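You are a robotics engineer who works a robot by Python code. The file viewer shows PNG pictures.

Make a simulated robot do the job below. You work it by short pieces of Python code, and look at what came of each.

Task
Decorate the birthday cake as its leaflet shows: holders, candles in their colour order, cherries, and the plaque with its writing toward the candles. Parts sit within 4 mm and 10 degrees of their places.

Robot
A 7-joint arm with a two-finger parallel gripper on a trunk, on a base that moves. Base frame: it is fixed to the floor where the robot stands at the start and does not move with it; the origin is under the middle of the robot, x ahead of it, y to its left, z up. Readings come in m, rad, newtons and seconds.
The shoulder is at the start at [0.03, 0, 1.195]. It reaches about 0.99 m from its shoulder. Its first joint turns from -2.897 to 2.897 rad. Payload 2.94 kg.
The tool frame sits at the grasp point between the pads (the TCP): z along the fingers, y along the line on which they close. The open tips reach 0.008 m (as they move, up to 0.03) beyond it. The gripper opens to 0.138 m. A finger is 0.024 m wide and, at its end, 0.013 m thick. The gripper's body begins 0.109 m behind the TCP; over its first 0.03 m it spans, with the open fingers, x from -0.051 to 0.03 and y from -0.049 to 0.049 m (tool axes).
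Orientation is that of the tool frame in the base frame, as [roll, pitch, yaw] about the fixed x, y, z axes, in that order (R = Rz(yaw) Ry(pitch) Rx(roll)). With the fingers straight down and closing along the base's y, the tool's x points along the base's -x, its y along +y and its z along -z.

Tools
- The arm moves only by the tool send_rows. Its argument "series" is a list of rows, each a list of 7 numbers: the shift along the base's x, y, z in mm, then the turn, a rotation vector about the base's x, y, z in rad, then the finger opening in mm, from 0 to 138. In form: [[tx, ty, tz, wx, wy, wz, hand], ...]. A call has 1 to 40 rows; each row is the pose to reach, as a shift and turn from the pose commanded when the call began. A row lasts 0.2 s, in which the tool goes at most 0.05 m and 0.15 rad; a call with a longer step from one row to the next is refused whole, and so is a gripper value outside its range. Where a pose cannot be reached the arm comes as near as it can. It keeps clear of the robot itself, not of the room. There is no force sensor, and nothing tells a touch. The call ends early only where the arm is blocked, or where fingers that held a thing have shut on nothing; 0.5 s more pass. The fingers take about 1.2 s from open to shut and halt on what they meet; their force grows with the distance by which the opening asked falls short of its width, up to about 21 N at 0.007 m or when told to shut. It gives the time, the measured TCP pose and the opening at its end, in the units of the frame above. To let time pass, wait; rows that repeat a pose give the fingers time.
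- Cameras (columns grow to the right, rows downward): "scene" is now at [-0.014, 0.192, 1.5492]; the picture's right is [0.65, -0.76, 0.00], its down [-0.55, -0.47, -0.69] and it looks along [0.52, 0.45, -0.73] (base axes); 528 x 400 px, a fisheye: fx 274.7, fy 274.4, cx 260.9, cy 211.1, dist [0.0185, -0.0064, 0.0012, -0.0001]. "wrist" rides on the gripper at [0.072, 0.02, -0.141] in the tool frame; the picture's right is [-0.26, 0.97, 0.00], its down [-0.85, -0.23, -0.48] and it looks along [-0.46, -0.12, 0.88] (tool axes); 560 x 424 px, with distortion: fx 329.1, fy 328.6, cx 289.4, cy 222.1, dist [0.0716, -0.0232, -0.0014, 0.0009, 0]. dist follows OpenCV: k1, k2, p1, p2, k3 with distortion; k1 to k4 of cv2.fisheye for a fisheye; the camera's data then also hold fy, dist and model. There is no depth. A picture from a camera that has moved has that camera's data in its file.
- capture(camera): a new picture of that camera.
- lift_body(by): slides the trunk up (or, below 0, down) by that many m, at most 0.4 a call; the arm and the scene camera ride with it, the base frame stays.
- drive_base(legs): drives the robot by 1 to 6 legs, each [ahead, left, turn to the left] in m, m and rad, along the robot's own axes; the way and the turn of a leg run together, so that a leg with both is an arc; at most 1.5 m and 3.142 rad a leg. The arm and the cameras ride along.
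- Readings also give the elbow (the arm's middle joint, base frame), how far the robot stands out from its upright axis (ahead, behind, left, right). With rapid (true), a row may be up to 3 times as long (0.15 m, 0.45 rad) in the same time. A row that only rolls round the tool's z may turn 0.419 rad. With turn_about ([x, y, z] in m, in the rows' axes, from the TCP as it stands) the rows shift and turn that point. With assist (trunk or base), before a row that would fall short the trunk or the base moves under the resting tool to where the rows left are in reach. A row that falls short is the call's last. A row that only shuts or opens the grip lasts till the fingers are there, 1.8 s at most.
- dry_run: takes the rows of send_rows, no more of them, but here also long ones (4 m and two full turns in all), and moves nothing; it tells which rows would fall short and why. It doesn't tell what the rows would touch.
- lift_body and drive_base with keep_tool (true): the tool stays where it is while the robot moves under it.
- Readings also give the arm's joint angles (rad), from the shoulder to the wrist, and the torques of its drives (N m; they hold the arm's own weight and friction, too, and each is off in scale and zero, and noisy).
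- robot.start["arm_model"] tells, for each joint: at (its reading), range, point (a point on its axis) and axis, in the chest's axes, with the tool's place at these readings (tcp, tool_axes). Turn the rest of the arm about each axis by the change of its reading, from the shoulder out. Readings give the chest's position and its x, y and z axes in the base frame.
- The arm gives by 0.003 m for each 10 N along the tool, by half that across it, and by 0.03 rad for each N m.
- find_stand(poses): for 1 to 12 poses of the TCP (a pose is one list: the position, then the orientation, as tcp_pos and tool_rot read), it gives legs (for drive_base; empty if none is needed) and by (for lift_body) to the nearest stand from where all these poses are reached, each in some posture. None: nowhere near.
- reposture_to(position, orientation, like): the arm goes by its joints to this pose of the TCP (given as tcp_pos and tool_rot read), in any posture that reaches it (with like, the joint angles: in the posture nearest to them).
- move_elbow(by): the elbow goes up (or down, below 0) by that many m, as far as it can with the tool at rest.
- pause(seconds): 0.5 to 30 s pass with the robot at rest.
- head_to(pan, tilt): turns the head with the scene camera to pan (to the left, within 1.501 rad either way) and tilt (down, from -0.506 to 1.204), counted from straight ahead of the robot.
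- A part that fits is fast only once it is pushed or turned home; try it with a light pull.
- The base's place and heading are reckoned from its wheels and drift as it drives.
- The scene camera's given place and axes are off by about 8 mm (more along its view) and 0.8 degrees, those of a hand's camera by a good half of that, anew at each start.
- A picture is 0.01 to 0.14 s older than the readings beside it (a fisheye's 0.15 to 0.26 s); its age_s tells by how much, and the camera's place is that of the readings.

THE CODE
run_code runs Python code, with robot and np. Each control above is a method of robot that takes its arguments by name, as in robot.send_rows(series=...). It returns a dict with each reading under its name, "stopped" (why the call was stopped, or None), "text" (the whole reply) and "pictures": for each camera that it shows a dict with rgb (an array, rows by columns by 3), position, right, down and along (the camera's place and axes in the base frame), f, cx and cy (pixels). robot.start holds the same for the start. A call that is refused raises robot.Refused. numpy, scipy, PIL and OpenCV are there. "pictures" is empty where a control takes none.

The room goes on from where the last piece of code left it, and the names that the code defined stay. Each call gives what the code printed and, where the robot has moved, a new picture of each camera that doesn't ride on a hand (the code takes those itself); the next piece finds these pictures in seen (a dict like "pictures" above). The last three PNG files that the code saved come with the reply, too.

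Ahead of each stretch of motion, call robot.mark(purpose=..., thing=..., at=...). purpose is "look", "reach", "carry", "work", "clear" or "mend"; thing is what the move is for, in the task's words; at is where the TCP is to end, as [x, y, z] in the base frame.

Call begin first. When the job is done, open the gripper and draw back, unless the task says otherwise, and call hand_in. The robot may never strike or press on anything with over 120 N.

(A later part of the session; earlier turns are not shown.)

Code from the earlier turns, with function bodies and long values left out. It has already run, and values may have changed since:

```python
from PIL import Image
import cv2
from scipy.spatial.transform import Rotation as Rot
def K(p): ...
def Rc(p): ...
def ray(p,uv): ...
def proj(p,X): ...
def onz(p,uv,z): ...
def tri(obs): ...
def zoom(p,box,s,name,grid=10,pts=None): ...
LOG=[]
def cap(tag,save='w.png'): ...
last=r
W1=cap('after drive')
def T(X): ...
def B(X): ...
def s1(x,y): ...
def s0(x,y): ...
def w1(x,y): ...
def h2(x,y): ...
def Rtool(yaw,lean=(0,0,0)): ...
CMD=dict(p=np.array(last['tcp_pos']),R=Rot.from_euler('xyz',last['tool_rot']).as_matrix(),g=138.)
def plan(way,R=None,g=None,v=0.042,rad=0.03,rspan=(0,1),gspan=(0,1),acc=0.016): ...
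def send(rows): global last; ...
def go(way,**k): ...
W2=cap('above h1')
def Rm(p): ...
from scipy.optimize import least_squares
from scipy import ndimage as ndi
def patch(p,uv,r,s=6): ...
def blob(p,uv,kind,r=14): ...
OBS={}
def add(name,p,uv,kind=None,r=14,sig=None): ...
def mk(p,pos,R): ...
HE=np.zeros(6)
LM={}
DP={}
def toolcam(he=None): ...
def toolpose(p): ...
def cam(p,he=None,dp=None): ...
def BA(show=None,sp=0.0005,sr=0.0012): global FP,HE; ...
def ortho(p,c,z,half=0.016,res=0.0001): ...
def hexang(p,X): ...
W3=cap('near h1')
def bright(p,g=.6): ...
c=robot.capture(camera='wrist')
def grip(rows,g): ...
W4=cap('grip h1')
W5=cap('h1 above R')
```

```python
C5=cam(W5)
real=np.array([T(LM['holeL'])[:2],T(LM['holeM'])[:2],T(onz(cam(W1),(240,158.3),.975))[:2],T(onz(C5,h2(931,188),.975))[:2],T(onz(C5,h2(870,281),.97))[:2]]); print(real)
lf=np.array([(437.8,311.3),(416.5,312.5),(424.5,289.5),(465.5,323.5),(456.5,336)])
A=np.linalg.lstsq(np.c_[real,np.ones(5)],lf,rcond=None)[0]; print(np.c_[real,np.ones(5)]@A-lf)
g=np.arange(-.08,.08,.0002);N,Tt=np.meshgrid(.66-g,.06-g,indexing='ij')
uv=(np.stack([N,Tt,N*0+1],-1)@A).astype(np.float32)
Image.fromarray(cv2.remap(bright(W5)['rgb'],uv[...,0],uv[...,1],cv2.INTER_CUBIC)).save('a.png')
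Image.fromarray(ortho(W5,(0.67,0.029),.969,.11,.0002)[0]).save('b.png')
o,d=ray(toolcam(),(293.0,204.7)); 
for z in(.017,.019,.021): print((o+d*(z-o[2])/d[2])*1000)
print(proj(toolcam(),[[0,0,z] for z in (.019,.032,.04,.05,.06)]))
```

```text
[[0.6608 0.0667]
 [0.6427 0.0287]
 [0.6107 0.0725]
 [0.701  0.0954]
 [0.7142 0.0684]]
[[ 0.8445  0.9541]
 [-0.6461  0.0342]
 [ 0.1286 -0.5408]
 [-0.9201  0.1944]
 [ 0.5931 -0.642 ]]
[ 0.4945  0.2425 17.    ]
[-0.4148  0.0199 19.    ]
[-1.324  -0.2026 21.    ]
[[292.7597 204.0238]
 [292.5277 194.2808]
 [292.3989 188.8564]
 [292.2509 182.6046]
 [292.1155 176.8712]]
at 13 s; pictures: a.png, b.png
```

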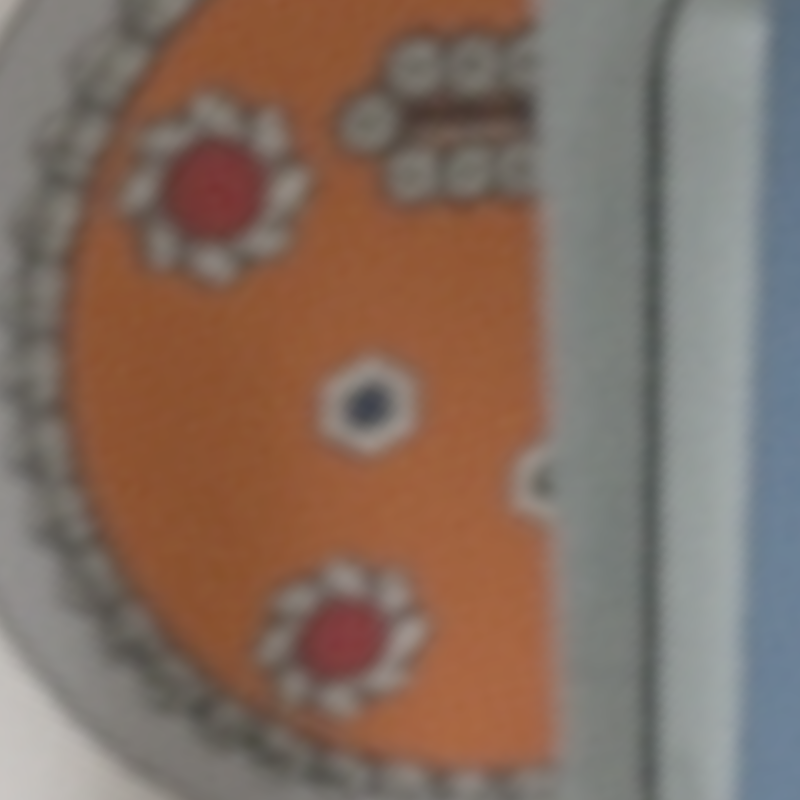

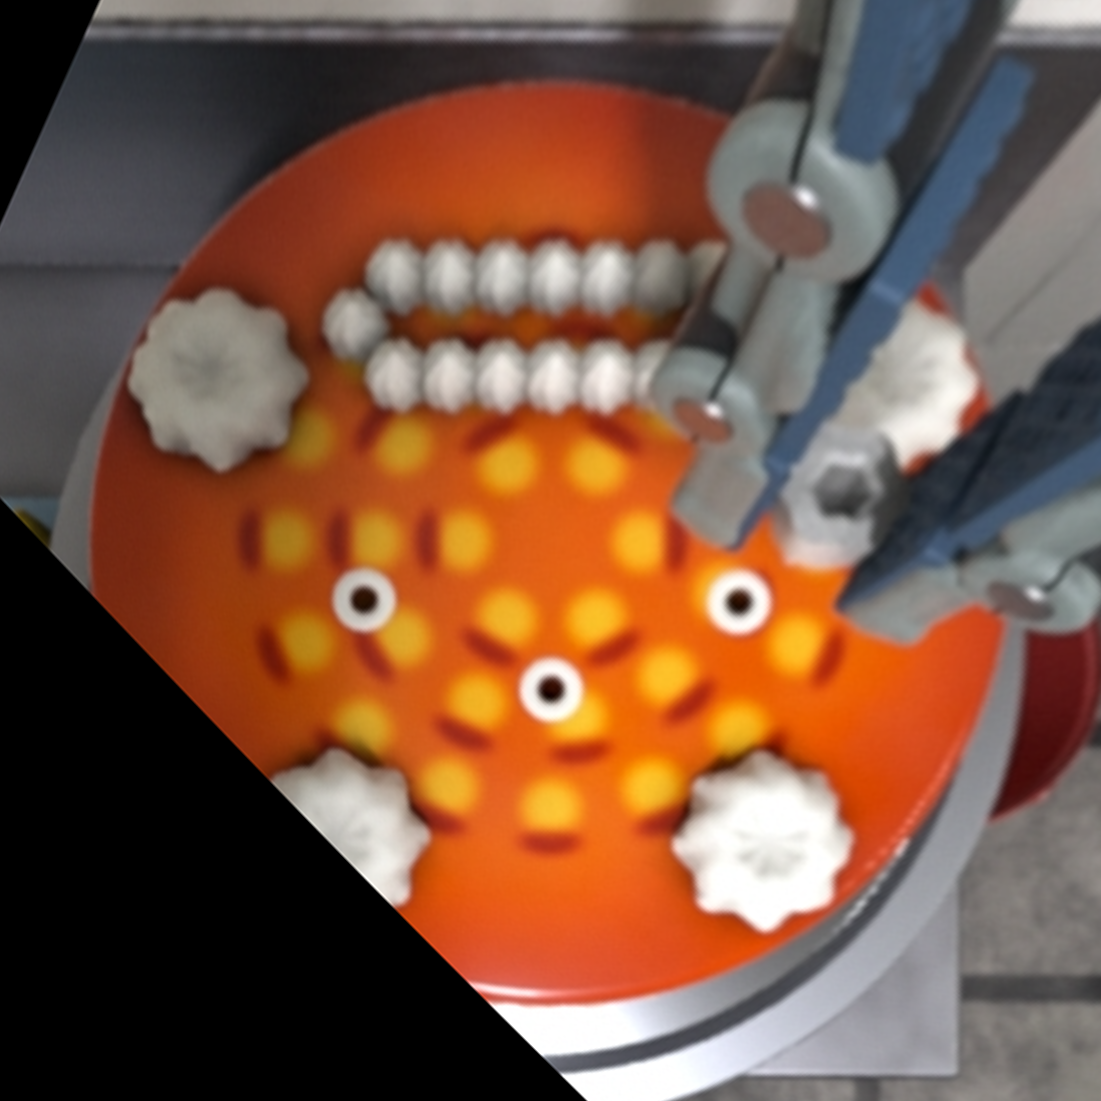

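```python
go([(0.6602,-0.0096,1.026)],R=Rtool(0))
W6=cap('h1 near R')
def auto(p,names,kind,r,sig=None):
    for n in names:
        uv=proj(cam(p),[LM[n]])[0]
        if kind=='dark':
            a,f,_=patch(p,uv,4); a=ndi.gaussian_filter(a[...,0],6); y,x=np.unravel_index(a.argmin(),a.shape); uv=f(x,y)
        add(n,p,uv,kind,r,sig)
def tp(p):
    P,R=toolpose(p); dp=DP.get(p['tag'],np.zeros(6)); return P+dp[:3],Rot.from_rotvec(dp[3:]).as_matrix()@R
def intool(p,X):
    P,R=tp(p); return R.T@(X-P)*1000
auto(W6,['holeL','holeM','holeR'],'dark',9)
BA(['holeL','holeM','holeR','h1','h2'],sp=.0007)
print(T(toolpose(W6)[0]),T(tp(W6)[0]),intool(W6,LM['holeR']))
zoom(W6,(255,140,335,240),10,'a.png',pts=proj(toolcam(),[[-.0004,0,z] for z in (.019,.05,.06)]))
```

```text
t 14.4 rows 6 cmd [ 0.6602 -0.0096  1.026 ] meas-cmd mm [ 0.   0.4 -2.9] rot err [-0.004 -0.002 -0.   ] gap 0.0166 
  q [0.066, 0.595, -0.264, 1.63, 0.18, 0.937, -0.394] tau [0.15, -18.19, -1.37, -6.67, -0.01, -0.03, 0.1] chest z 1.194
holeL [412.9 144.9] 4.5
holeM [344.  133.1] 4.4
holeR [289.8 177.2] 3.9
HE [-0.4895 -2.7914  1.9604 -3.0529  3.812   2.8766] sd [0.6 0.5 1.  2.2 2.5 1.9] finger [11.7445  7.9    29.0466  0.0832] rms 0.4 max 1.9 last dp [-0.1  0.2 -0.   0.1  0.1 -0.3]
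holeL [0.6607 0.0665 0.9657] [0.6 0.5 1.2]
holeM [0.6426 0.0285 0.9656] [0.6 0.4 1.3]
holeR [ 0.6605 -0.0097  0.9654] [0.7 0.5 1.4]
h1 [0.6348 0.2976 0.8379] [0.8 0.5 1.8]
h2 [0.6709 0.2975 0.8377] [0.9 0.5 1.9]
[ 0.6609 -0.0084  1.0243] [ 0.6609 -0.0081  1.0243] [ 0.7115 -1.383  58.8114]
at 14 s; pictures: scene, w.png, a.png
```

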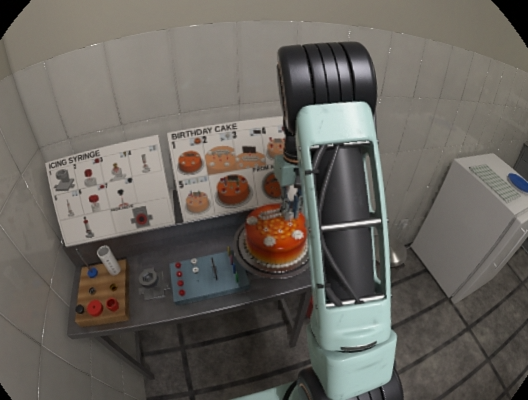

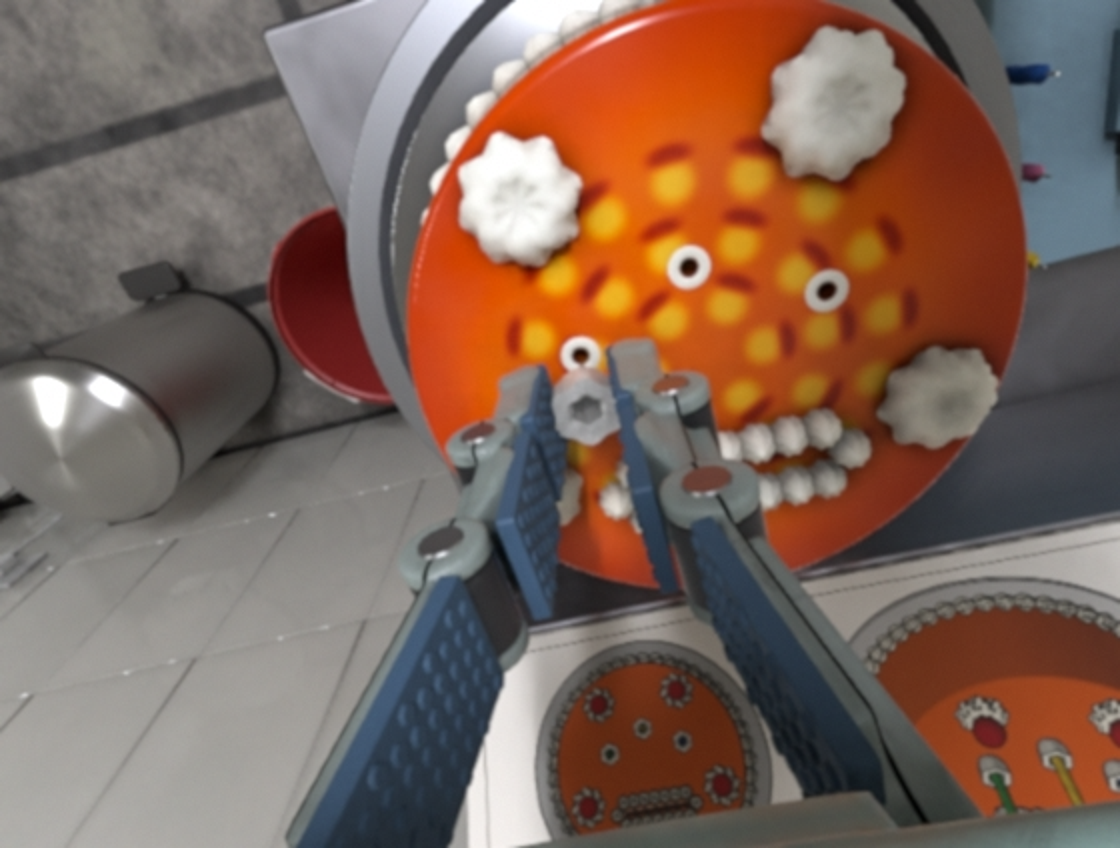

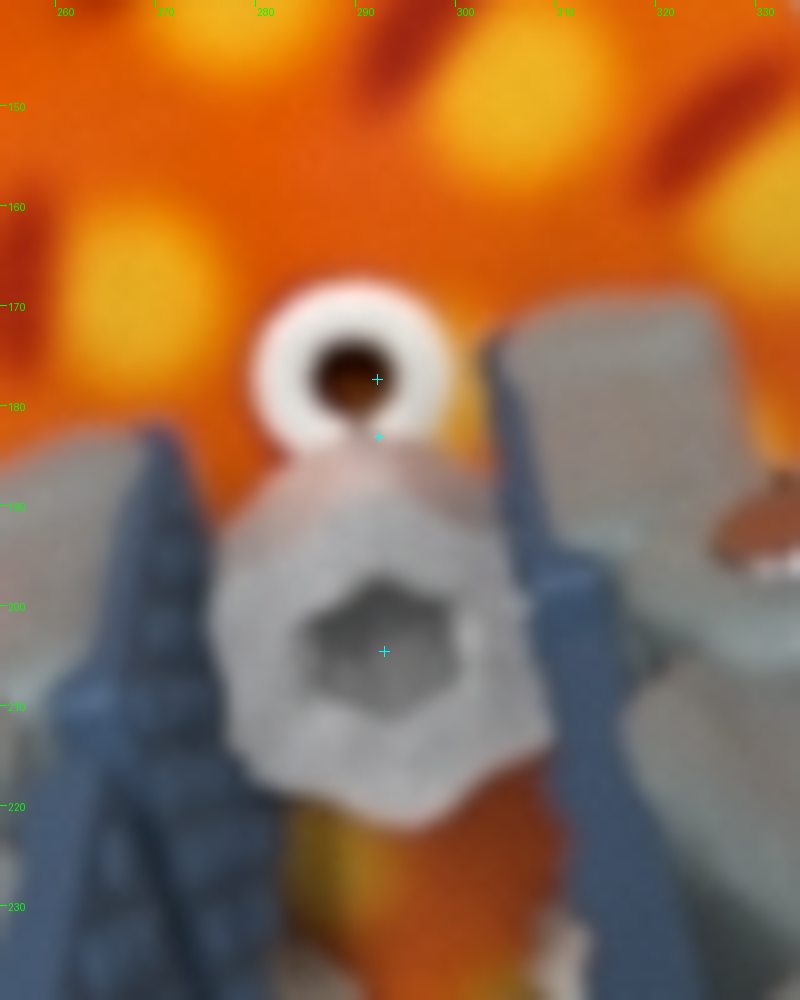

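```python
Image.fromarray(bright(W6)['rgb']).crop((460,335,560,424)).rotate(180).resize((1100,979),Image.LANCZOS).save('a.png')
Image.fromarray(bright(W6)['rgb']).crop((270,325,385,424)).rotate(180).resize((1150,990),Image.LANCZOS).save('b.png')
am=robot.start['arm_model']
def fk(q):
    M=np.eye(4); ax=[];pt=[]
    for a,p_,q0,qi in zip(am['axis'],am['point'],am['at'],q):
        a=np.array(a);p_=np.array(p_)
        ax.append(M[:3,:3]@a);pt.append(M[:3,:3]@p_+M[:3,3])
        R=Rot.from_rotvec(a/np.linalg.norm(a)*(qi-q0)).as_matrix(); E=np.eye(4);E[:3,:3]=R;E[:3,3]=p_-R@p_; M=M@E
    P=M[:3,:3]@am['tcp']+M[:3,3]
    return P,np.array([np.cross(a,P-p_) for a,p_ in zip(ax,pt)])
def force(r,r0):
    P,J=fk(r['joint angles']); return np.linalg.lstsq(J,np.array(r['joint torques'])-r0['joint torques'],rcond=None)[0].round(1)
print(fk(last['joint angles']))
```

```text
(array([ 0.5407, -0.1353, -0.1713]), array([[-0.1353, -0.5107, -0.    ],
       [-0.1709,  0.0113, -0.5185],
       [ 0.1184,  0.5187, -0.0567],
       [-0.4442,  0.0846, -0.2994],
       [ 0.084 ,  0.2023, -0.0003],
       [-0.2513,  0.1042, -0.0011],
       [ 0.    , -0.0001,  0.    ]]))
at 14 s; pictures: a.png, b.png
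```

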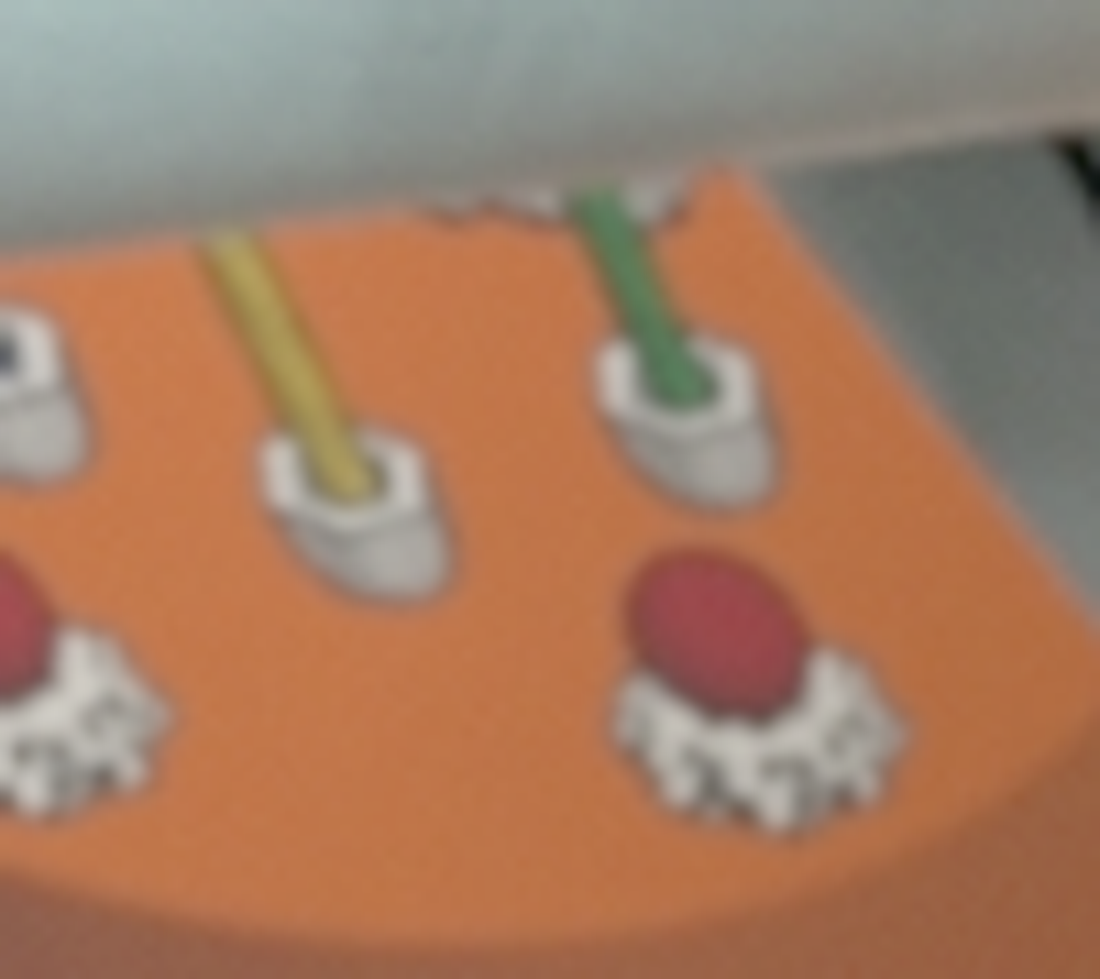

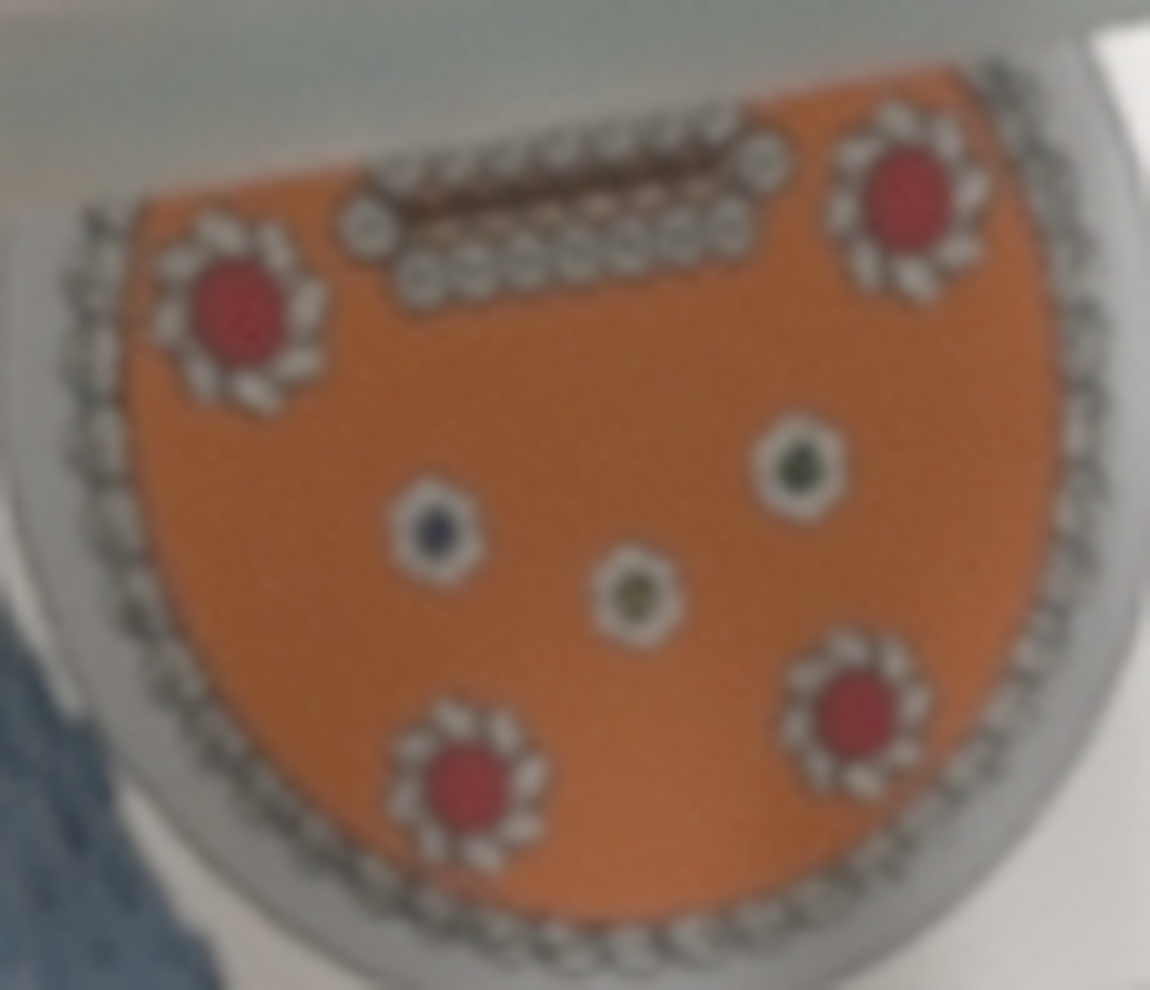

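```python
add('btip',W6,h2(1060,73));add('ytip',W6,h2(1048,267));add('corner',W6,h2(264,33))
r0=last
robot.mark(purpose='work',thing='first holder',at=list(B((0.660,-0.0102,0.997))))
go([(0.6600,-0.0102,1.020),(0.6600,-0.0102,0.997)],v=.006,acc=.005,rad=.002)
print('F',force(last,r0))
W7=cap('h1 in R')
auto(W7,['holeL','holeM'],'dark',10)
BA(['holeL','holeM','holeR'],sp=.0007)
print(T(toolpose(W7)[0]),T(tp(W7)[0]),intool(W7,LM['holeR']))
zoom(W7,(255,140,335,240),10,'a.png',pts=proj(toolcam(),[[-.0004,0,z] for z in (.019,)]))
```

```text
t 15.7 rows 6 cmd [ 0.66   -0.0102  0.997 ] meas-cmd mm [0.3 1.3 0.1] rot err [-0.004 -0.002 -0.   ] gap 0.0166 
  q [0.077, 0.634, -0.253, 1.651, 0.19, 0.876, -0.403] tau [0.41, -17.42, -1.55, -5.78, 0.17, -0.18, 0.1] chest z 1.1941
F [-0.6 -0.3 -1.5]
holeL [431.2 159.8] 5.1
holeM [353.3 146.2] 5.0
HE [-0.544  -2.9203  1.9    -3.8157  4.2614  2.8915] sd [0.5 0.5 1.  2.1 2.4 1.8] finger [11.744   7.9026 29.0849  0.088 ] rms 0.45 max 1.8 last dp [ 0.3  0.3  0.2  0.  -0.   0.1]
holeL [0.6608 0.0665 0.9652] [0.5 0.4 1.2]
holeM [0.6425 0.0285 0.9649] [0.6 0.4 1.2]
holeR [ 0.6605 -0.0098  0.9647] [0.6 0.4 1.3]
[ 0.6595 -0.0092  0.9972] [ 0.6599 -0.0091  0.9974] [-0.4633 -0.663  32.7751]
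at 16 s; pictures: scene, w.png, a.png
```

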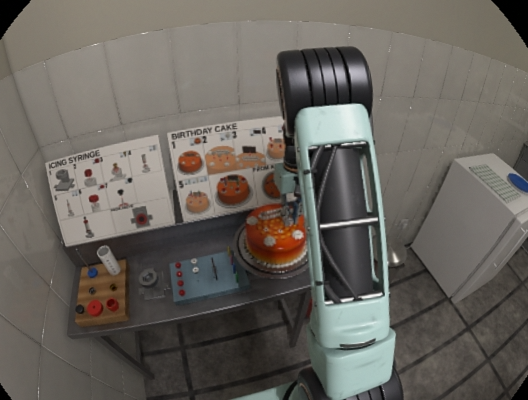

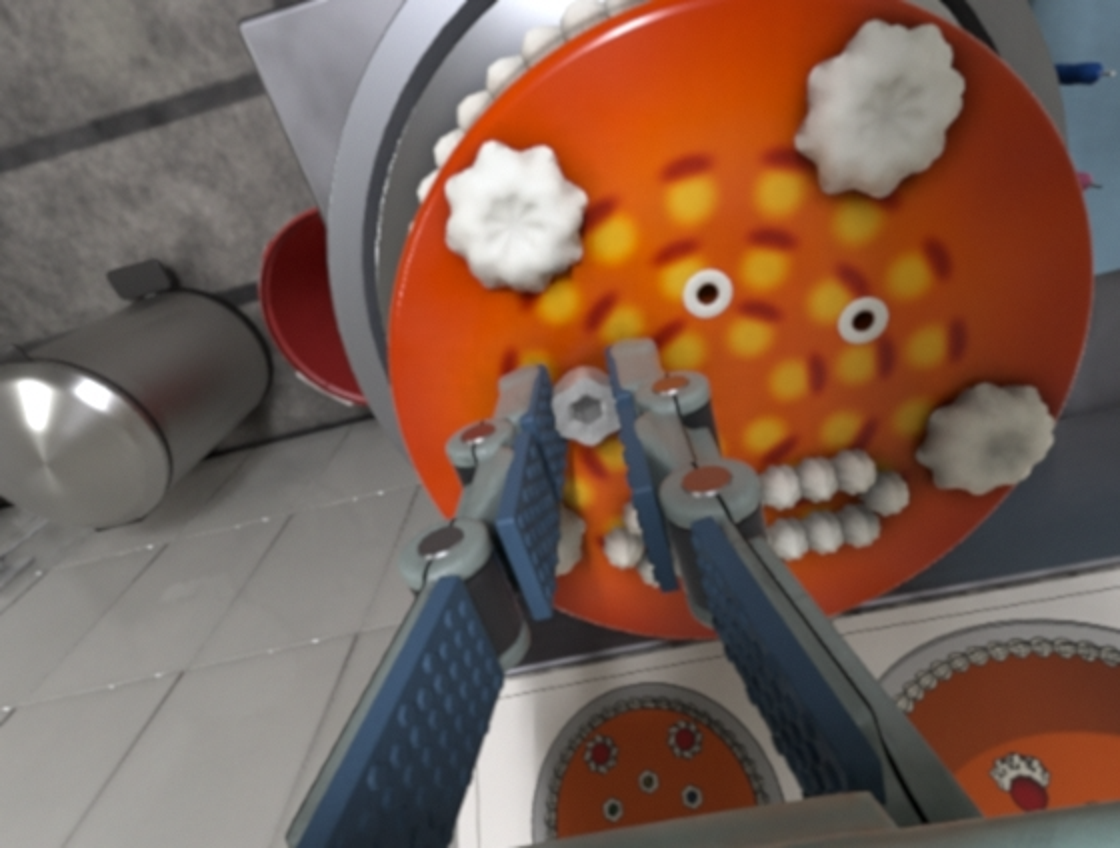

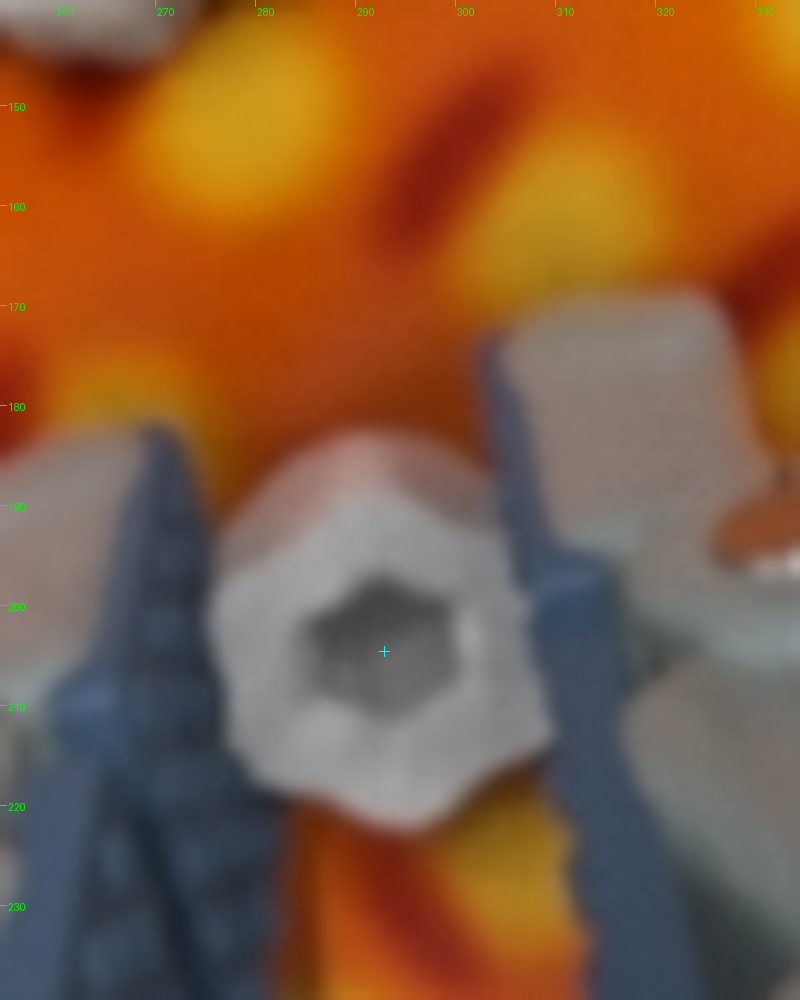

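```python
go([(0.6600,-0.0104,0.994)])
print('F',force(last,r0))
def locate(p,names):
    i=[k for k,q in enumerate(LOG) if q is p][0]
    names=[n for n in names if i in OBS.get(n,{})]
    def res(dp): return np.r_[dp[:3]/.001,dp[3:]/.0012,((proj(cam(p,HE,dp),[LM[n] for n in names])-[OBS[n][i][0] for n in names])/np.array([[OBS[n][i][1]] for n in names])).ravel()]
    s=least_squares(res,np.zeros(6),x_scale=.001); DP[p['tag']]=s.x; print('dp',(s.x*1000).round(1),'res',np.abs(s.fun[6:]).max().round(1))
def flow(p,q,pts,win=31):
    a=cv2.cvtColor(p['rgb'],cv2.COLOR_RGB2GRAY);b=cv2.cvtColor(q['rgb'],cv2.COLOR_RGB2GRAY)
    pts=np.array(pts,np.float32).reshape(-1,1,2); n,_,_=cv2.calcOpticalFlowPyrLK(a,b,pts,None,winSize=(win,win),maxLevel=2); return (n-pts).reshape(-1,2)
def shift(p,q,pts,z=.968):
    X=np.array([onz(cam(p),u,z) for u in pts]); uv=np.array(pts)+flow(p,q,pts); d0=DP.get(p['tag'],np.zeros(6))
    s=least_squares(lambda d:(proj(cam(p,HE,d0+np.r_[d,0,0,0]),X)-uv).ravel(),np.zeros(3),x_scale=.001); return (T(s.x)*1000).round(2)
W8=cap('h1 pressed')
PTS=[(431,160),(353,146),(258,108),(440,55),(410,240),(345,100),(490,220)]
print('hand moved',shift(W7,W8,PTS),'holder in hand',flow(W7,W8,[(293,204)],21))
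```

```text
t 16.5 rows 1 cmd [ 0.66   -0.0104  0.994 ] meas-cmd mm [0.6 1.3 2.6] rot err [ 0.001 -0.001  0.001] gap 0.0166 
  q [0.08, 0.639, -0.251, 1.644, 0.194, 0.883, -0.407] tau [0.41, -14.99, -1.13, -5.24, 0.15, 0.06, 0.12] chest z 1.1941
F [ 0.4 -0.3 -6.2]
hand moved [ 0.33 -0.09 -1.53] holder in hand [[-0.4787 -0.1137]]
at 16 s; pictures: scene, w.png
```

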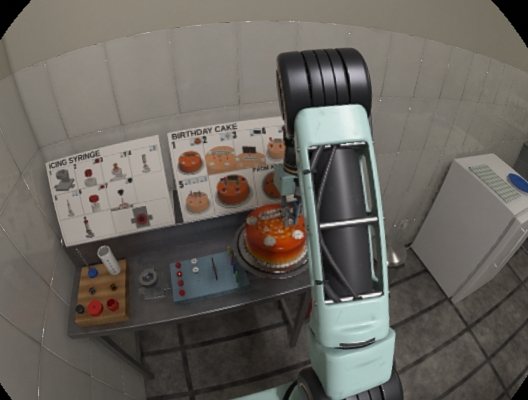

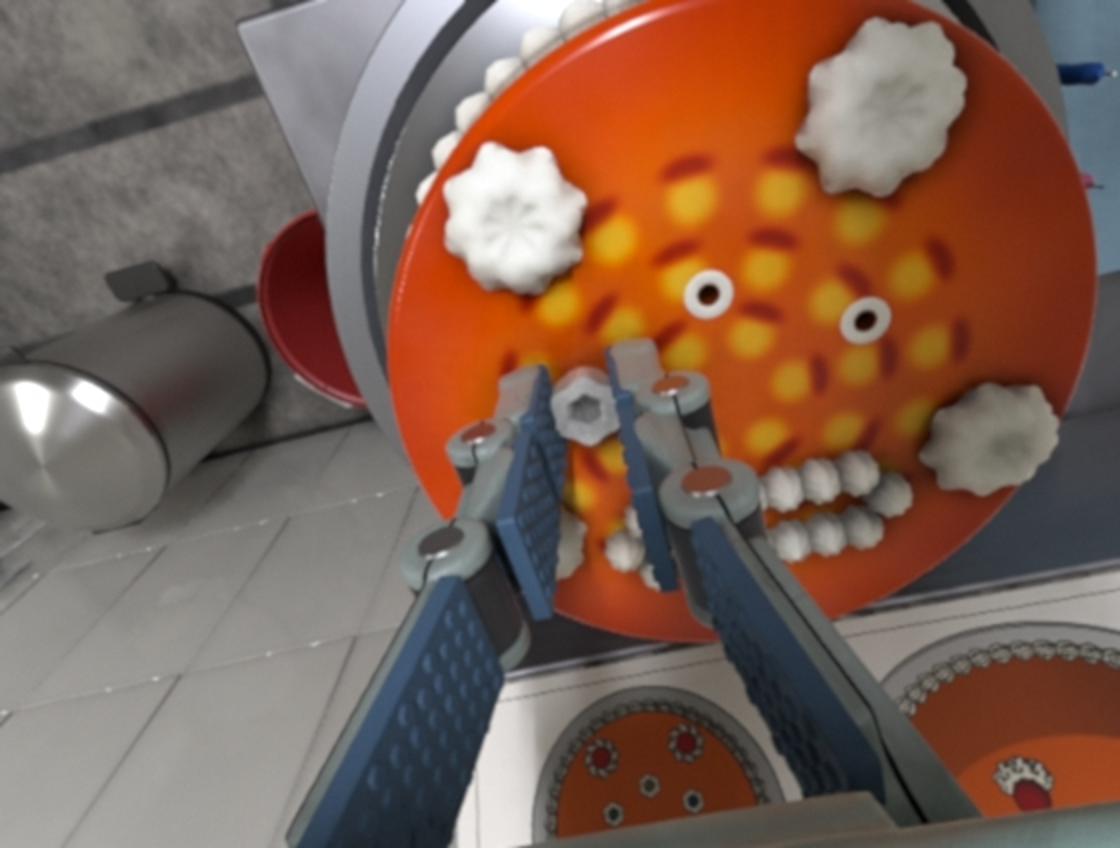

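```python
go([(0.6600,-0.0104,0.9918)])
print('F',force(last,r0))
W9=cap('h1 pressed2',None)
print('hand moved',shift(W7,W9,PTS),'holder in hand',flow(W7,W9,[(293,204)],21))
```

```text
t 16.9 rows 1 cmd [ 0.66   -0.0104  0.9918] meas-cmd mm [-0.1 -1.   2.8] rot err [ 0.001 -0.006 -0.   ] gap 0.0166 
  q [0.082, 0.639, -0.25, 1.648, 0.194, 0.876, -0.408] tau [0.21, -12.76, -0.89, -4.16, 0.14, -0.36, 0.15] chest z 1.1957
F [  1.3  -0.5 -10.9]
hand moved [ 0.54 -0.07 -1.61] holder in hand [[-0.576  -0.1946]]
at 17 s; pictures: scene
```

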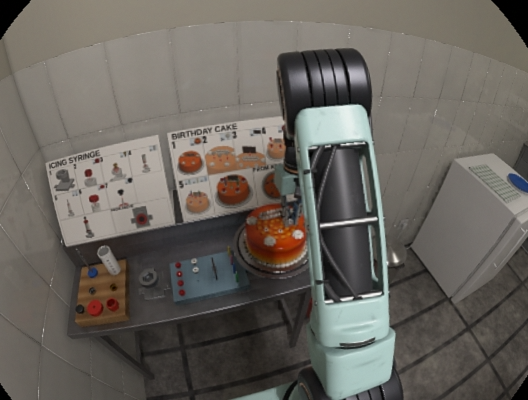

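```python
go([(0.6600,-0.0104,0.9985)])
print('F',force(last,r0))
W10=cap('h1 pull',None)
print('hand moved',shift(W7,W10,PTS),'holder in hand',flow(W7,W10,[(293,204)],21))
```

```text
t 17.4 rows 1 cmd [ 0.66   -0.0104  0.9985] meas-cmd mm [-1.1  0.3 -0.9] rot err [-0.002 -0.001  0.002] gap 0.0166 
  q [0.08, 0.634, -0.251, 1.651, 0.192, 0.881, -0.405] tau [0.1, -17.8, -1.56, -6.49, -0.02, 0.27, 0.16] chest z 1.195
F [-0.4 -0.  -0.4]
hand moved [ 1.59  0.01 -4.9 ] holder in hand [[-0.4409 -0.2055]]
at 17 s; pictures: scene
```

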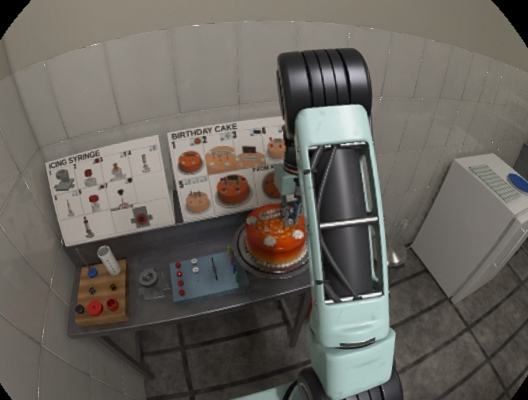

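```python
for q in (W7,W8,W9,W10):
    print(q['tag'],q['rgb'].mean().round(1),blob(q,(431.5,160),'dark',10)[0],blob(q,(353.5,146.3),'dark',10)[0],flow(W7,q,PTS).round(1).tolist(),T(toolpose(q)[0]))
```

```text
h1 in R 100.3 [431.1957 159.8537] [353.2931 146.2122] [[0.0, 0.0], [0.0, 0.0], [0.0, 0.0], [0.0, 0.0], [0.0, 0.0], [0.0, 0.0], [0.0, 0.0]] [ 0.6595 -0.0092  0.9972]
h1 pressed 102.2 [432.2566 159.8961] [353.7616 146.6888] [[1.100000023841858, 0.10000000149011612], [0.5, 0.5], [-0.5, 0.800000011920929], [1.2999999523162842, -1.2999999523162842], [1.600000023841858, 0.800000011920929], [0.20000000298023224, 0.10000000149011612], [2.0999999046325684, -0.30000001192092896]] [ 0.6591 -0.0106  0.9953]
h1 pressed2 100.4 [432.4529 159.2711] [353.6615 146.465 ] [[1.2999999523162842, -0.6000000238418579], [0.4000000059604645, 0.20000000298023224], [-0.800000011920929, 1.2000000476837158], [0.6000000238418579, -2.0999999046325684], [2.0, 0.30000001192092896], [-0.20000000298023224, -0.10000000149011612], [3.0, -1.0]] [ 0.6592 -0.0097  0.9962]
h1 pull 108.9 [431.6014 160.698 ] [353.3765 147.5968] [[0.5, 0.800000011920929], [0.20000000298023224, 1.399999976158142], [-0.800000011920929, 2.0999999046325684], [11.0, -9.699999809265137], [1.100000023841858, 1.2000000476837158], [0.10000000149011612, 1.0], [1.2999999523162842, -0.0]] [ 0.6583 -0.0087  0.9967]
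at 17 s; pictures: none, as the robot has not moved
```

```python
def ncc(p,q,uv,h=12,s=8,guess=(0,0)):
    k=4
    def pt(im,c,h): 
        a=cv2.getRectSubPix(im,(2*h+1,2*h+1),(float(c[0]),float(c[1]))); return cv2.resize(a,None,fx=k,fy=k,interpolation=cv2.INTER_CUBIC)
    m=cv2.matchTemplate(pt(q['rgb'],np.add(uv,guess),h+s),pt(p['rgb'],uv,h),cv2.TM_CCOEFF_NORMED); y,x=np.unravel_index(m.argmax(),m.shape)
    sub=lambda a,b,c:.5*(a-c)/(a-2*b+c)
    if 0<x<m.shape[1]-1 and 0<y<m.shape[0]-1: x,y=x+sub(*m[y,x-1:x+2]),y+sub(*m[y-1:y+2,x])
    return np.array([x/k-s,y/k-s])+guess,m.max()
def flow(p,q,pts,win=25): return np.array([ncc(p,q,u,win//2)[0] for u in pts])
def shift(p,q,pts,z=.966,far=()):
    X=np.array([onz(cam(p),u,z) for u in pts]+[onz(cam(p),u[:2],u[2]) for u in far]); pts=list(pts)+[u[:2] for u in far]
    uv=np.array(pts)+flow(p,q,pts); d0=DP.get(p['tag'],np.zeros(6))
    s=least_squares(lambda d:np.r_[(proj(cam(p,HE,d0+d),X)-uv).ravel()/.2,d[3:]/.005],np.zeros(6),x_scale=.001,loss='soft_l1')
    return (T(s.x[:3]+np.cross(s.x[3:],[0,0,-.025]))*1000).round(2)
FAR=[(122,12,.8),(72,138,0),(24,200,.3),(150,185,.25),(500,340,.93)]
go([(0.6600,-0.0104,1.0005)])
print('F',force(last,r0))
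W11=cap('h1 pull2',None)
for q in (W8,W9,W10,W11): print(q['tag'],shift(W7,q,PTS,far=FAR),flow(W7,q,[(293,204)],21))
```

```text
t 17.9 rows 1 cmd [ 0.66   -0.0104  1.0005] meas-cmd mm [ 0.4 -0.1 -1.3] rot err [-0.002 -0.001  0.002] gap 0.0166 
  q [0.08, 0.634, -0.251, 1.644, 0.19, 0.888, -0.405] tau [-0.1, -17.79, -1.86, -6.63, 0.02, 0.1, 0.16] chest z 1.1952
F [-0.  -0.2 -0.6]
h1 pressed [ 0.15 -0.1  -1.56] [[-0.544  -0.1183]]
h1 pressed2 [ 0.48 -0.04 -1.91] [[-0.5684 -0.2212]]
h1 pull [-0.34  0.12 -1.26] [[-0.6079 -0.2068]]
h1 pull2 [-0.04 -0.14  1.01] [[-0.6009 -0.1894]]
at 18 s; pictures: scene
```

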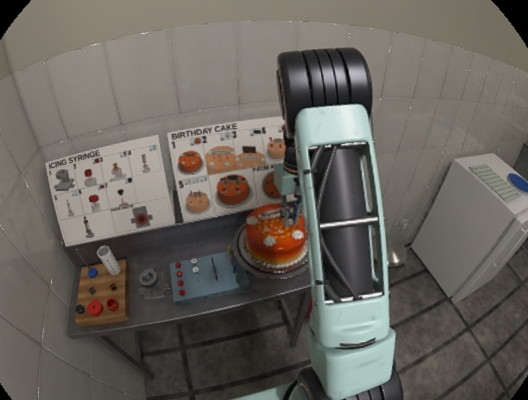

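```python
import time
_cap=cap
def cap(tag,save='w.png'):
    time.sleep(.8); return _cap(tag,save)
robot.mark(purpose='work',thing='first holder',at=list(B((0.660,-0.0104,0.996))))
def zrows(zs,g=None): 
    z0=CMD['p'][2]; return [[0,0,(z-z0)*1000,0,0,0,CMD['g'] if g is None else g] for z in zs]
send(zrows([1.008,1.017,1.020,1.015,1.008,1.002,0.998,0.994,0.9905,0.9905]))
print('F',force(last,r0))
W12=cap('h1 repress',None)
send(zrows([0.996,0.9991,0.9991]))
print('F',force(last,r0))
W13=cap('h1 pull3',None)
for q in (W12,W13): print(q['tag'],shift(W7,q,PTS,far=FAR),flow(W7,q,[(293,204)],21))
```

```text
t 20.1 rows 10 cmd [ 0.66   -0.0104  0.9905] meas-cmd mm [0.1 0.6 4.5] rot err [ 0.001 -0.003  0.004] gap 0.0166 
  q [0.084, 0.641, -0.246, 1.644, 0.19, 0.88, -0.407] tau [0.08, -12.73, -1.17, -4.14, 0.05, -0.54, 0.18] chest z 1.1957
F [  1.4  -0.7 -11.1]
t 20.8 rows 3 cmd [ 0.66   -0.0104  0.9991] meas-cmd mm [-0.6  0.4 -0.9] rot err [ 0.001  0.002 -0.   ] gap 0.0166 
  q [0.082, 0.635, -0.246, 1.644, 0.188, 0.885, -0.401] tau [-0.14, -18.57, -1.87, -6.84, 0.01, 0.06, 0.16] chest z 1.1936
F [-0.3 -0.1  0.9]
h1 repress [ 0.32  0.13 -2.03] [[-0.6188 -0.1989]]
h1 pull3 [ 0.7   0.38 -0.47] [[-0.6135 -0.1776]]
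at 21 s; pictures: scene
```

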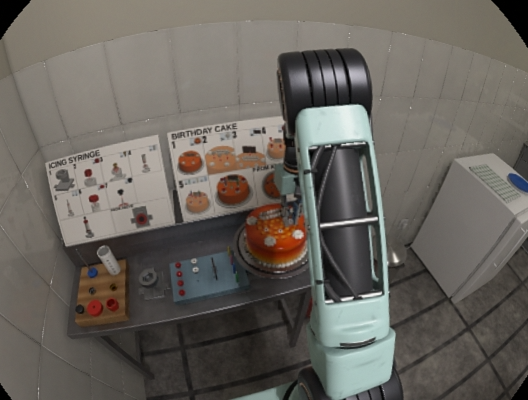

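```python
send(zrows([0.994,0.994,0.9975]))
robot.mark(purpose='clear',thing='first holder',at=list(B((0.660,-0.0104,1.03))))
send(zrows([0.9978],30)+zrows([1.006,1.025],32))
W14=cap('h1 released','a.png')
robot.mark(purpose='reach',thing='second holder',at=list(B((0.671,0.297,0.859))))
go([(0.660,-0.0104,1.06),(0.668,0.2965,1.06),(0.671,0.2965,0.885)],R=Rtool(-30),g=34,rad=[.03,.10])
W15=cap('near h2')
```

```text
t 21.6 rows 3 cmd [ 0.66   -0.0104  0.9975] meas-cmd mm [ 0.3  0.4 -2. ] rot err [ 0.001  0.002 -0.   ] gap 0.0166 
  q [0.084, 0.639, -0.246, 1.644, 0.188, 0.881, -0.401] tau [-0.05, -19.03, -1.73, -6.13, -0.03, 0.11, 0.17] chest z 1.1937
t 23.3 rows 3 cmd [ 0.66   -0.0104  1.025 ] meas-cmd mm [-1.2 -1.  -0.8] rot err [ 0.001  0.002 -0.   ] gap 0.0334 
  q [0.079, 0.595, -0.253, 1.628, 0.175, 0.941, -0.393] tau [-0.09, -17.55, -1.66, -6.87, 0.02, 0.05, 0.17] chest z 1.1937
t 26.6 rows 14 cmd [0.671  0.2965 0.885 ] meas-cmd mm [ 0.5  0.6 -2.7] rot err [-0.003  0.     0.   ] gap 0.0334 
  q [-0.489, 0.885, -0.241, 1.573, 0.279, 0.717, 0.644] tau [0.37, -21.08, -2.02, -5.4, 0.12, -0.1, 0.1] chest z 1.1935
at 27 s; pictures: scene, a.png, w.png
```

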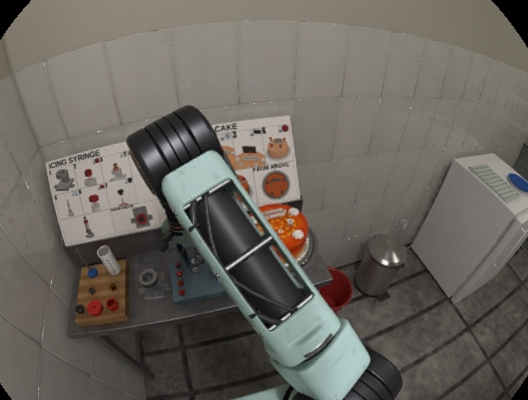

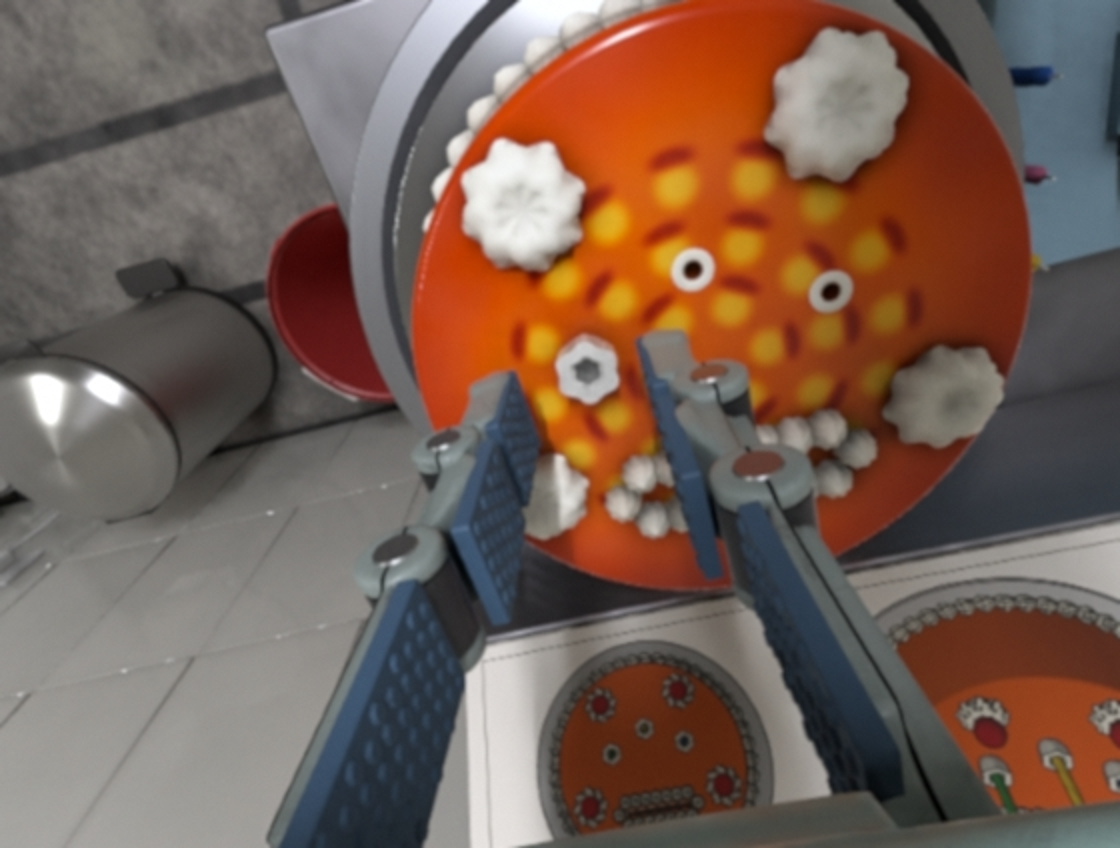

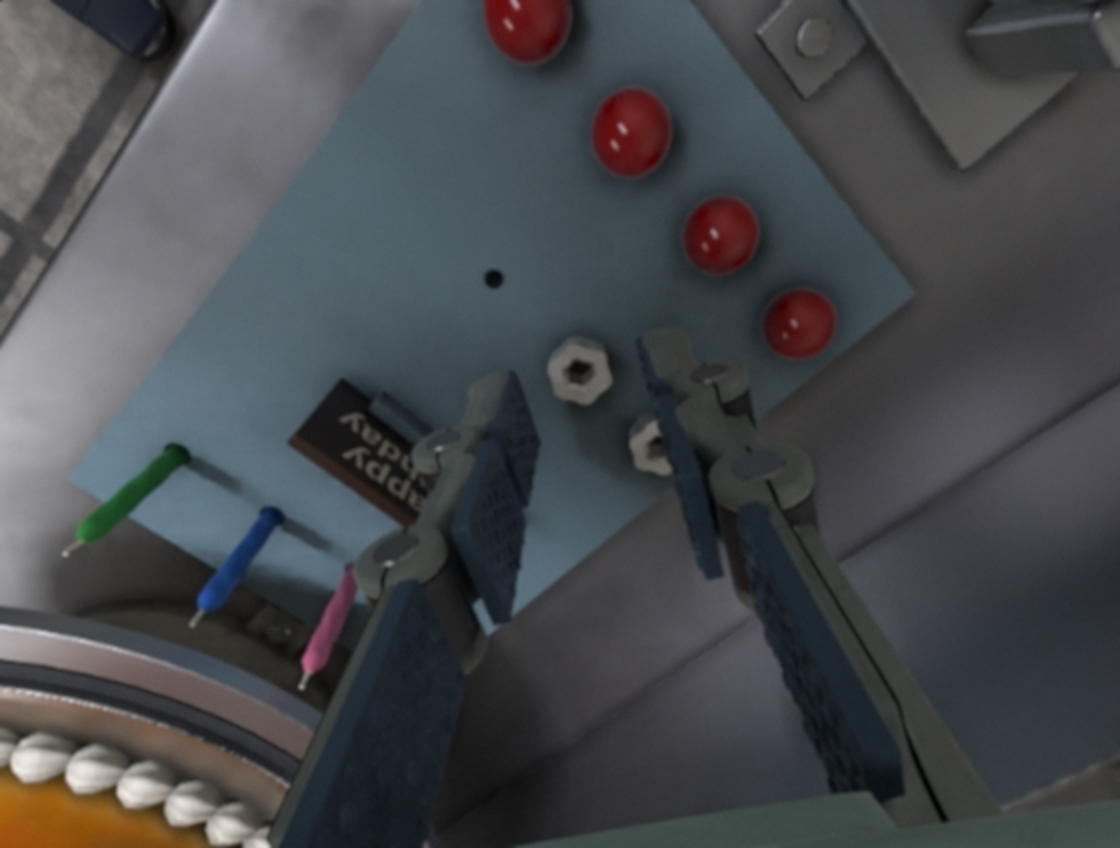

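```python
auto(W14,['holeL','holeM'],'dark',9)
auto(W15,['c2','c3','c4'],'red',28,.6)
add('trayFL',W15,h2(915,295));add('trayNR',W15,h2(71,480));add('plqN',W15,h2(288,442));add('gtip',W15,h2(65,555),sig=.6);add('btip',W15,h2(193,624),sig=.6);add('gbase',W15,h2(177,455))
add('bbase',W15,h2(272,517));add('bbase',W4,h2(331,621));add('bbase',W1,w1(241,590))
add('h2',W15,h2(579.5,373.5),sig=.6)
add('btip',W14,h2(1063,76));add('corner',W14,h2(265,33))
BA(['h2','h1','gtip','btip','ytip','gbase','bbase','plqN','plqF'],sp=.0007)
print(T(tp(W15)[0]),intool(W15,LM['h2']))
zoom(bright(W15),(255,145,355,245),8,'a.png',pts=proj(cam(W15),[LM['h2']]))
zoom(W14,(255,145,355,245),8,'b.png',pts=proj(cam(W14),[LM['holeR']+[0,0,.0125]]))
```

```text
holeL [415.  145.4] 4.5
holeM [345.9 134.4] 4.6
c2 [314.9  65.6] 20.3
c3 [360.3 116.9] 18.3
c4 [399.9 161.8] 17.3
HE [-0.7213 -2.7678  1.9391 -3.2394  5.0277  3.7467] sd [0.5 0.4 1.  2.  2.2 1.7] finger [11.7314  7.9007 29.0923  0.0649] rms 0.49 max 2.0 last dp [-0.   0.8  0.8 -0.   0.1 -0.4]
h1 [0.6344 0.2976 0.8382] [0.7 0.5 1.7]
h2 [0.6702 0.2975 0.838 ] [0.8 0.5 1.7]
plqN [0.6205 0.2373 0.8664] [0.7 0.7 1.5]
plqF [0.6841 0.2374 0.8645] [1.1 0.6 1.6]
gtip [0.5985 0.1782 0.8795] [0.7 1.1 1.4]
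btip [0.6344 0.1778 0.8789] [0.6 0.5 1.1]
ytip [0.7061 0.1779 0.8795] [0.7 0.5 1.2]
gbase [0.5983 0.1775 0.8252] [0.7 1.  1.6]
bbase [0.6343 0.1773 0.825 ] [0.9 1.1 1.7]
[0.6707 0.2994 0.8837] [-0.4079 -1.8002 45.7064]
at 27 s; pictures: a.png, b.png
```

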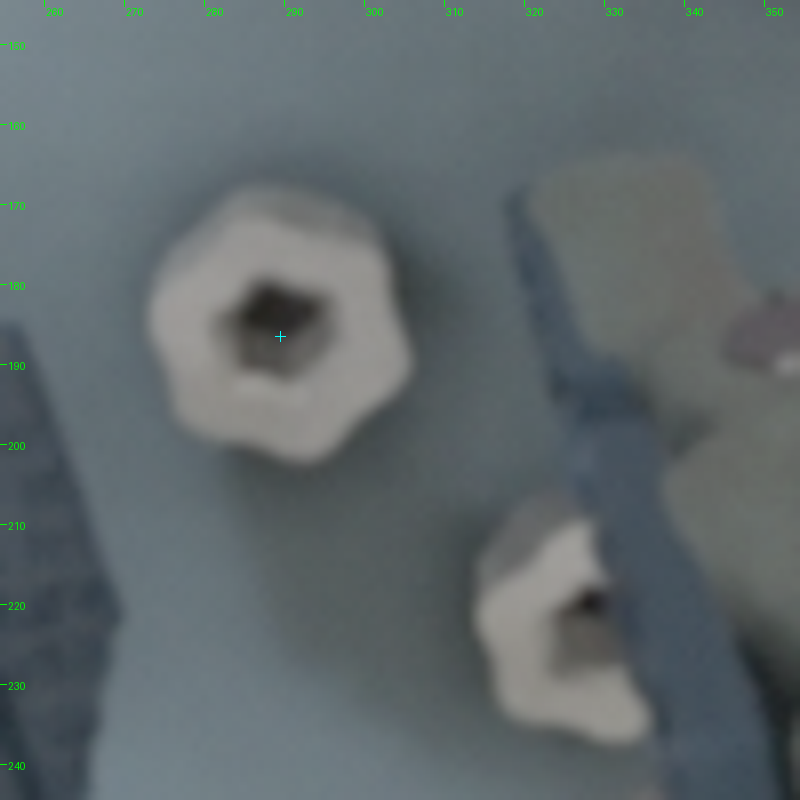

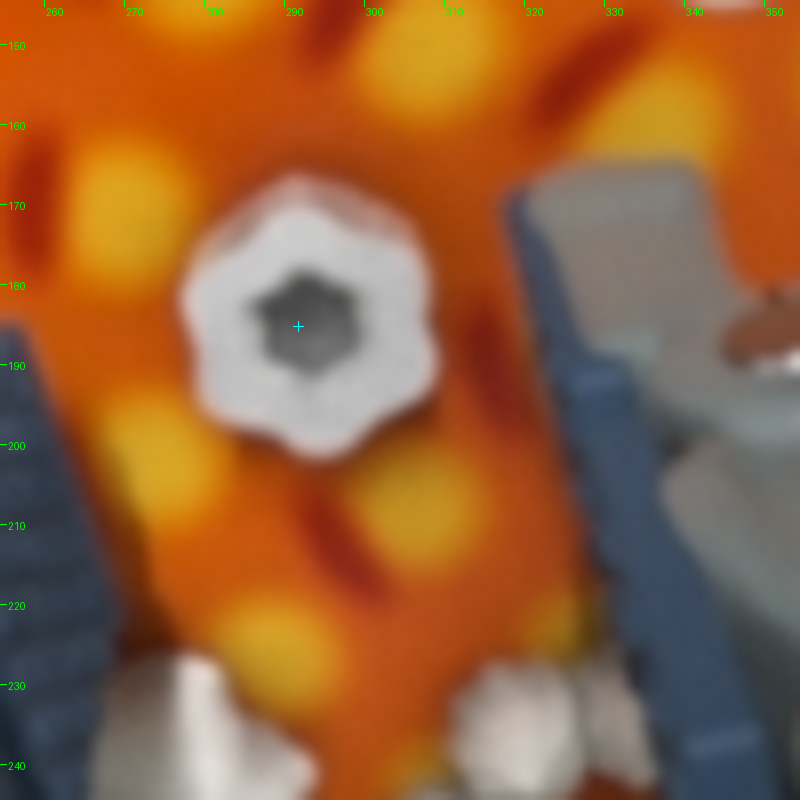

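```python
def hexang2(p,X):
    im,N,Tt=ortho(p,T(X),X[2],res=.0001); return im
Image.fromarray(np.hstack([hexang2(W14,onz(cam(W14),(293.2,185.6),.9775)),hexang2(bright(W15),LM['h2'])])).resize((1284,642)).save('b.png')
print(hexang(W14,onz(cam(W14),(293.2,185.6),.9775)))
def corr(p,X,want=(0,0)):
    e=intool(p,X); d=T(CMD['R']@np.array([e[0]-want[0],e[1]-want[1],0])/1000); return T(CMD['p'])[:2]+d[:2]
xy=corr(W15,LM['h2']); print(xy)
send(grip(plan([(*xy,0.859)]),11))
W16=cap('grip h2',None)
zoom(bright(W16),(255,150,335,240),8,'a.png',pts=proj(toolcam(),[[0,0,.020]]))
```

```text
(np.float64(-8.1800864770912), np.float64(10.019727446511087))
[0.6705 0.2947]
t 28.5 rows 4 cmd [0.6705 0.2947 0.859 ] meas-cmd mm [-0.4  0.8 -0.1] rot err [-0.001 -0.001  0.   ] gap 0.0168 
  q [-0.473, 0.93, -0.227, 1.573, 0.29, 0.672, 0.63] tau [0.21, -20.5, -2.18, -5.38, 0.04, 0.06, 0.16] chest z 1.1935
at 29 s; pictures: scene, b.png, a.png
```

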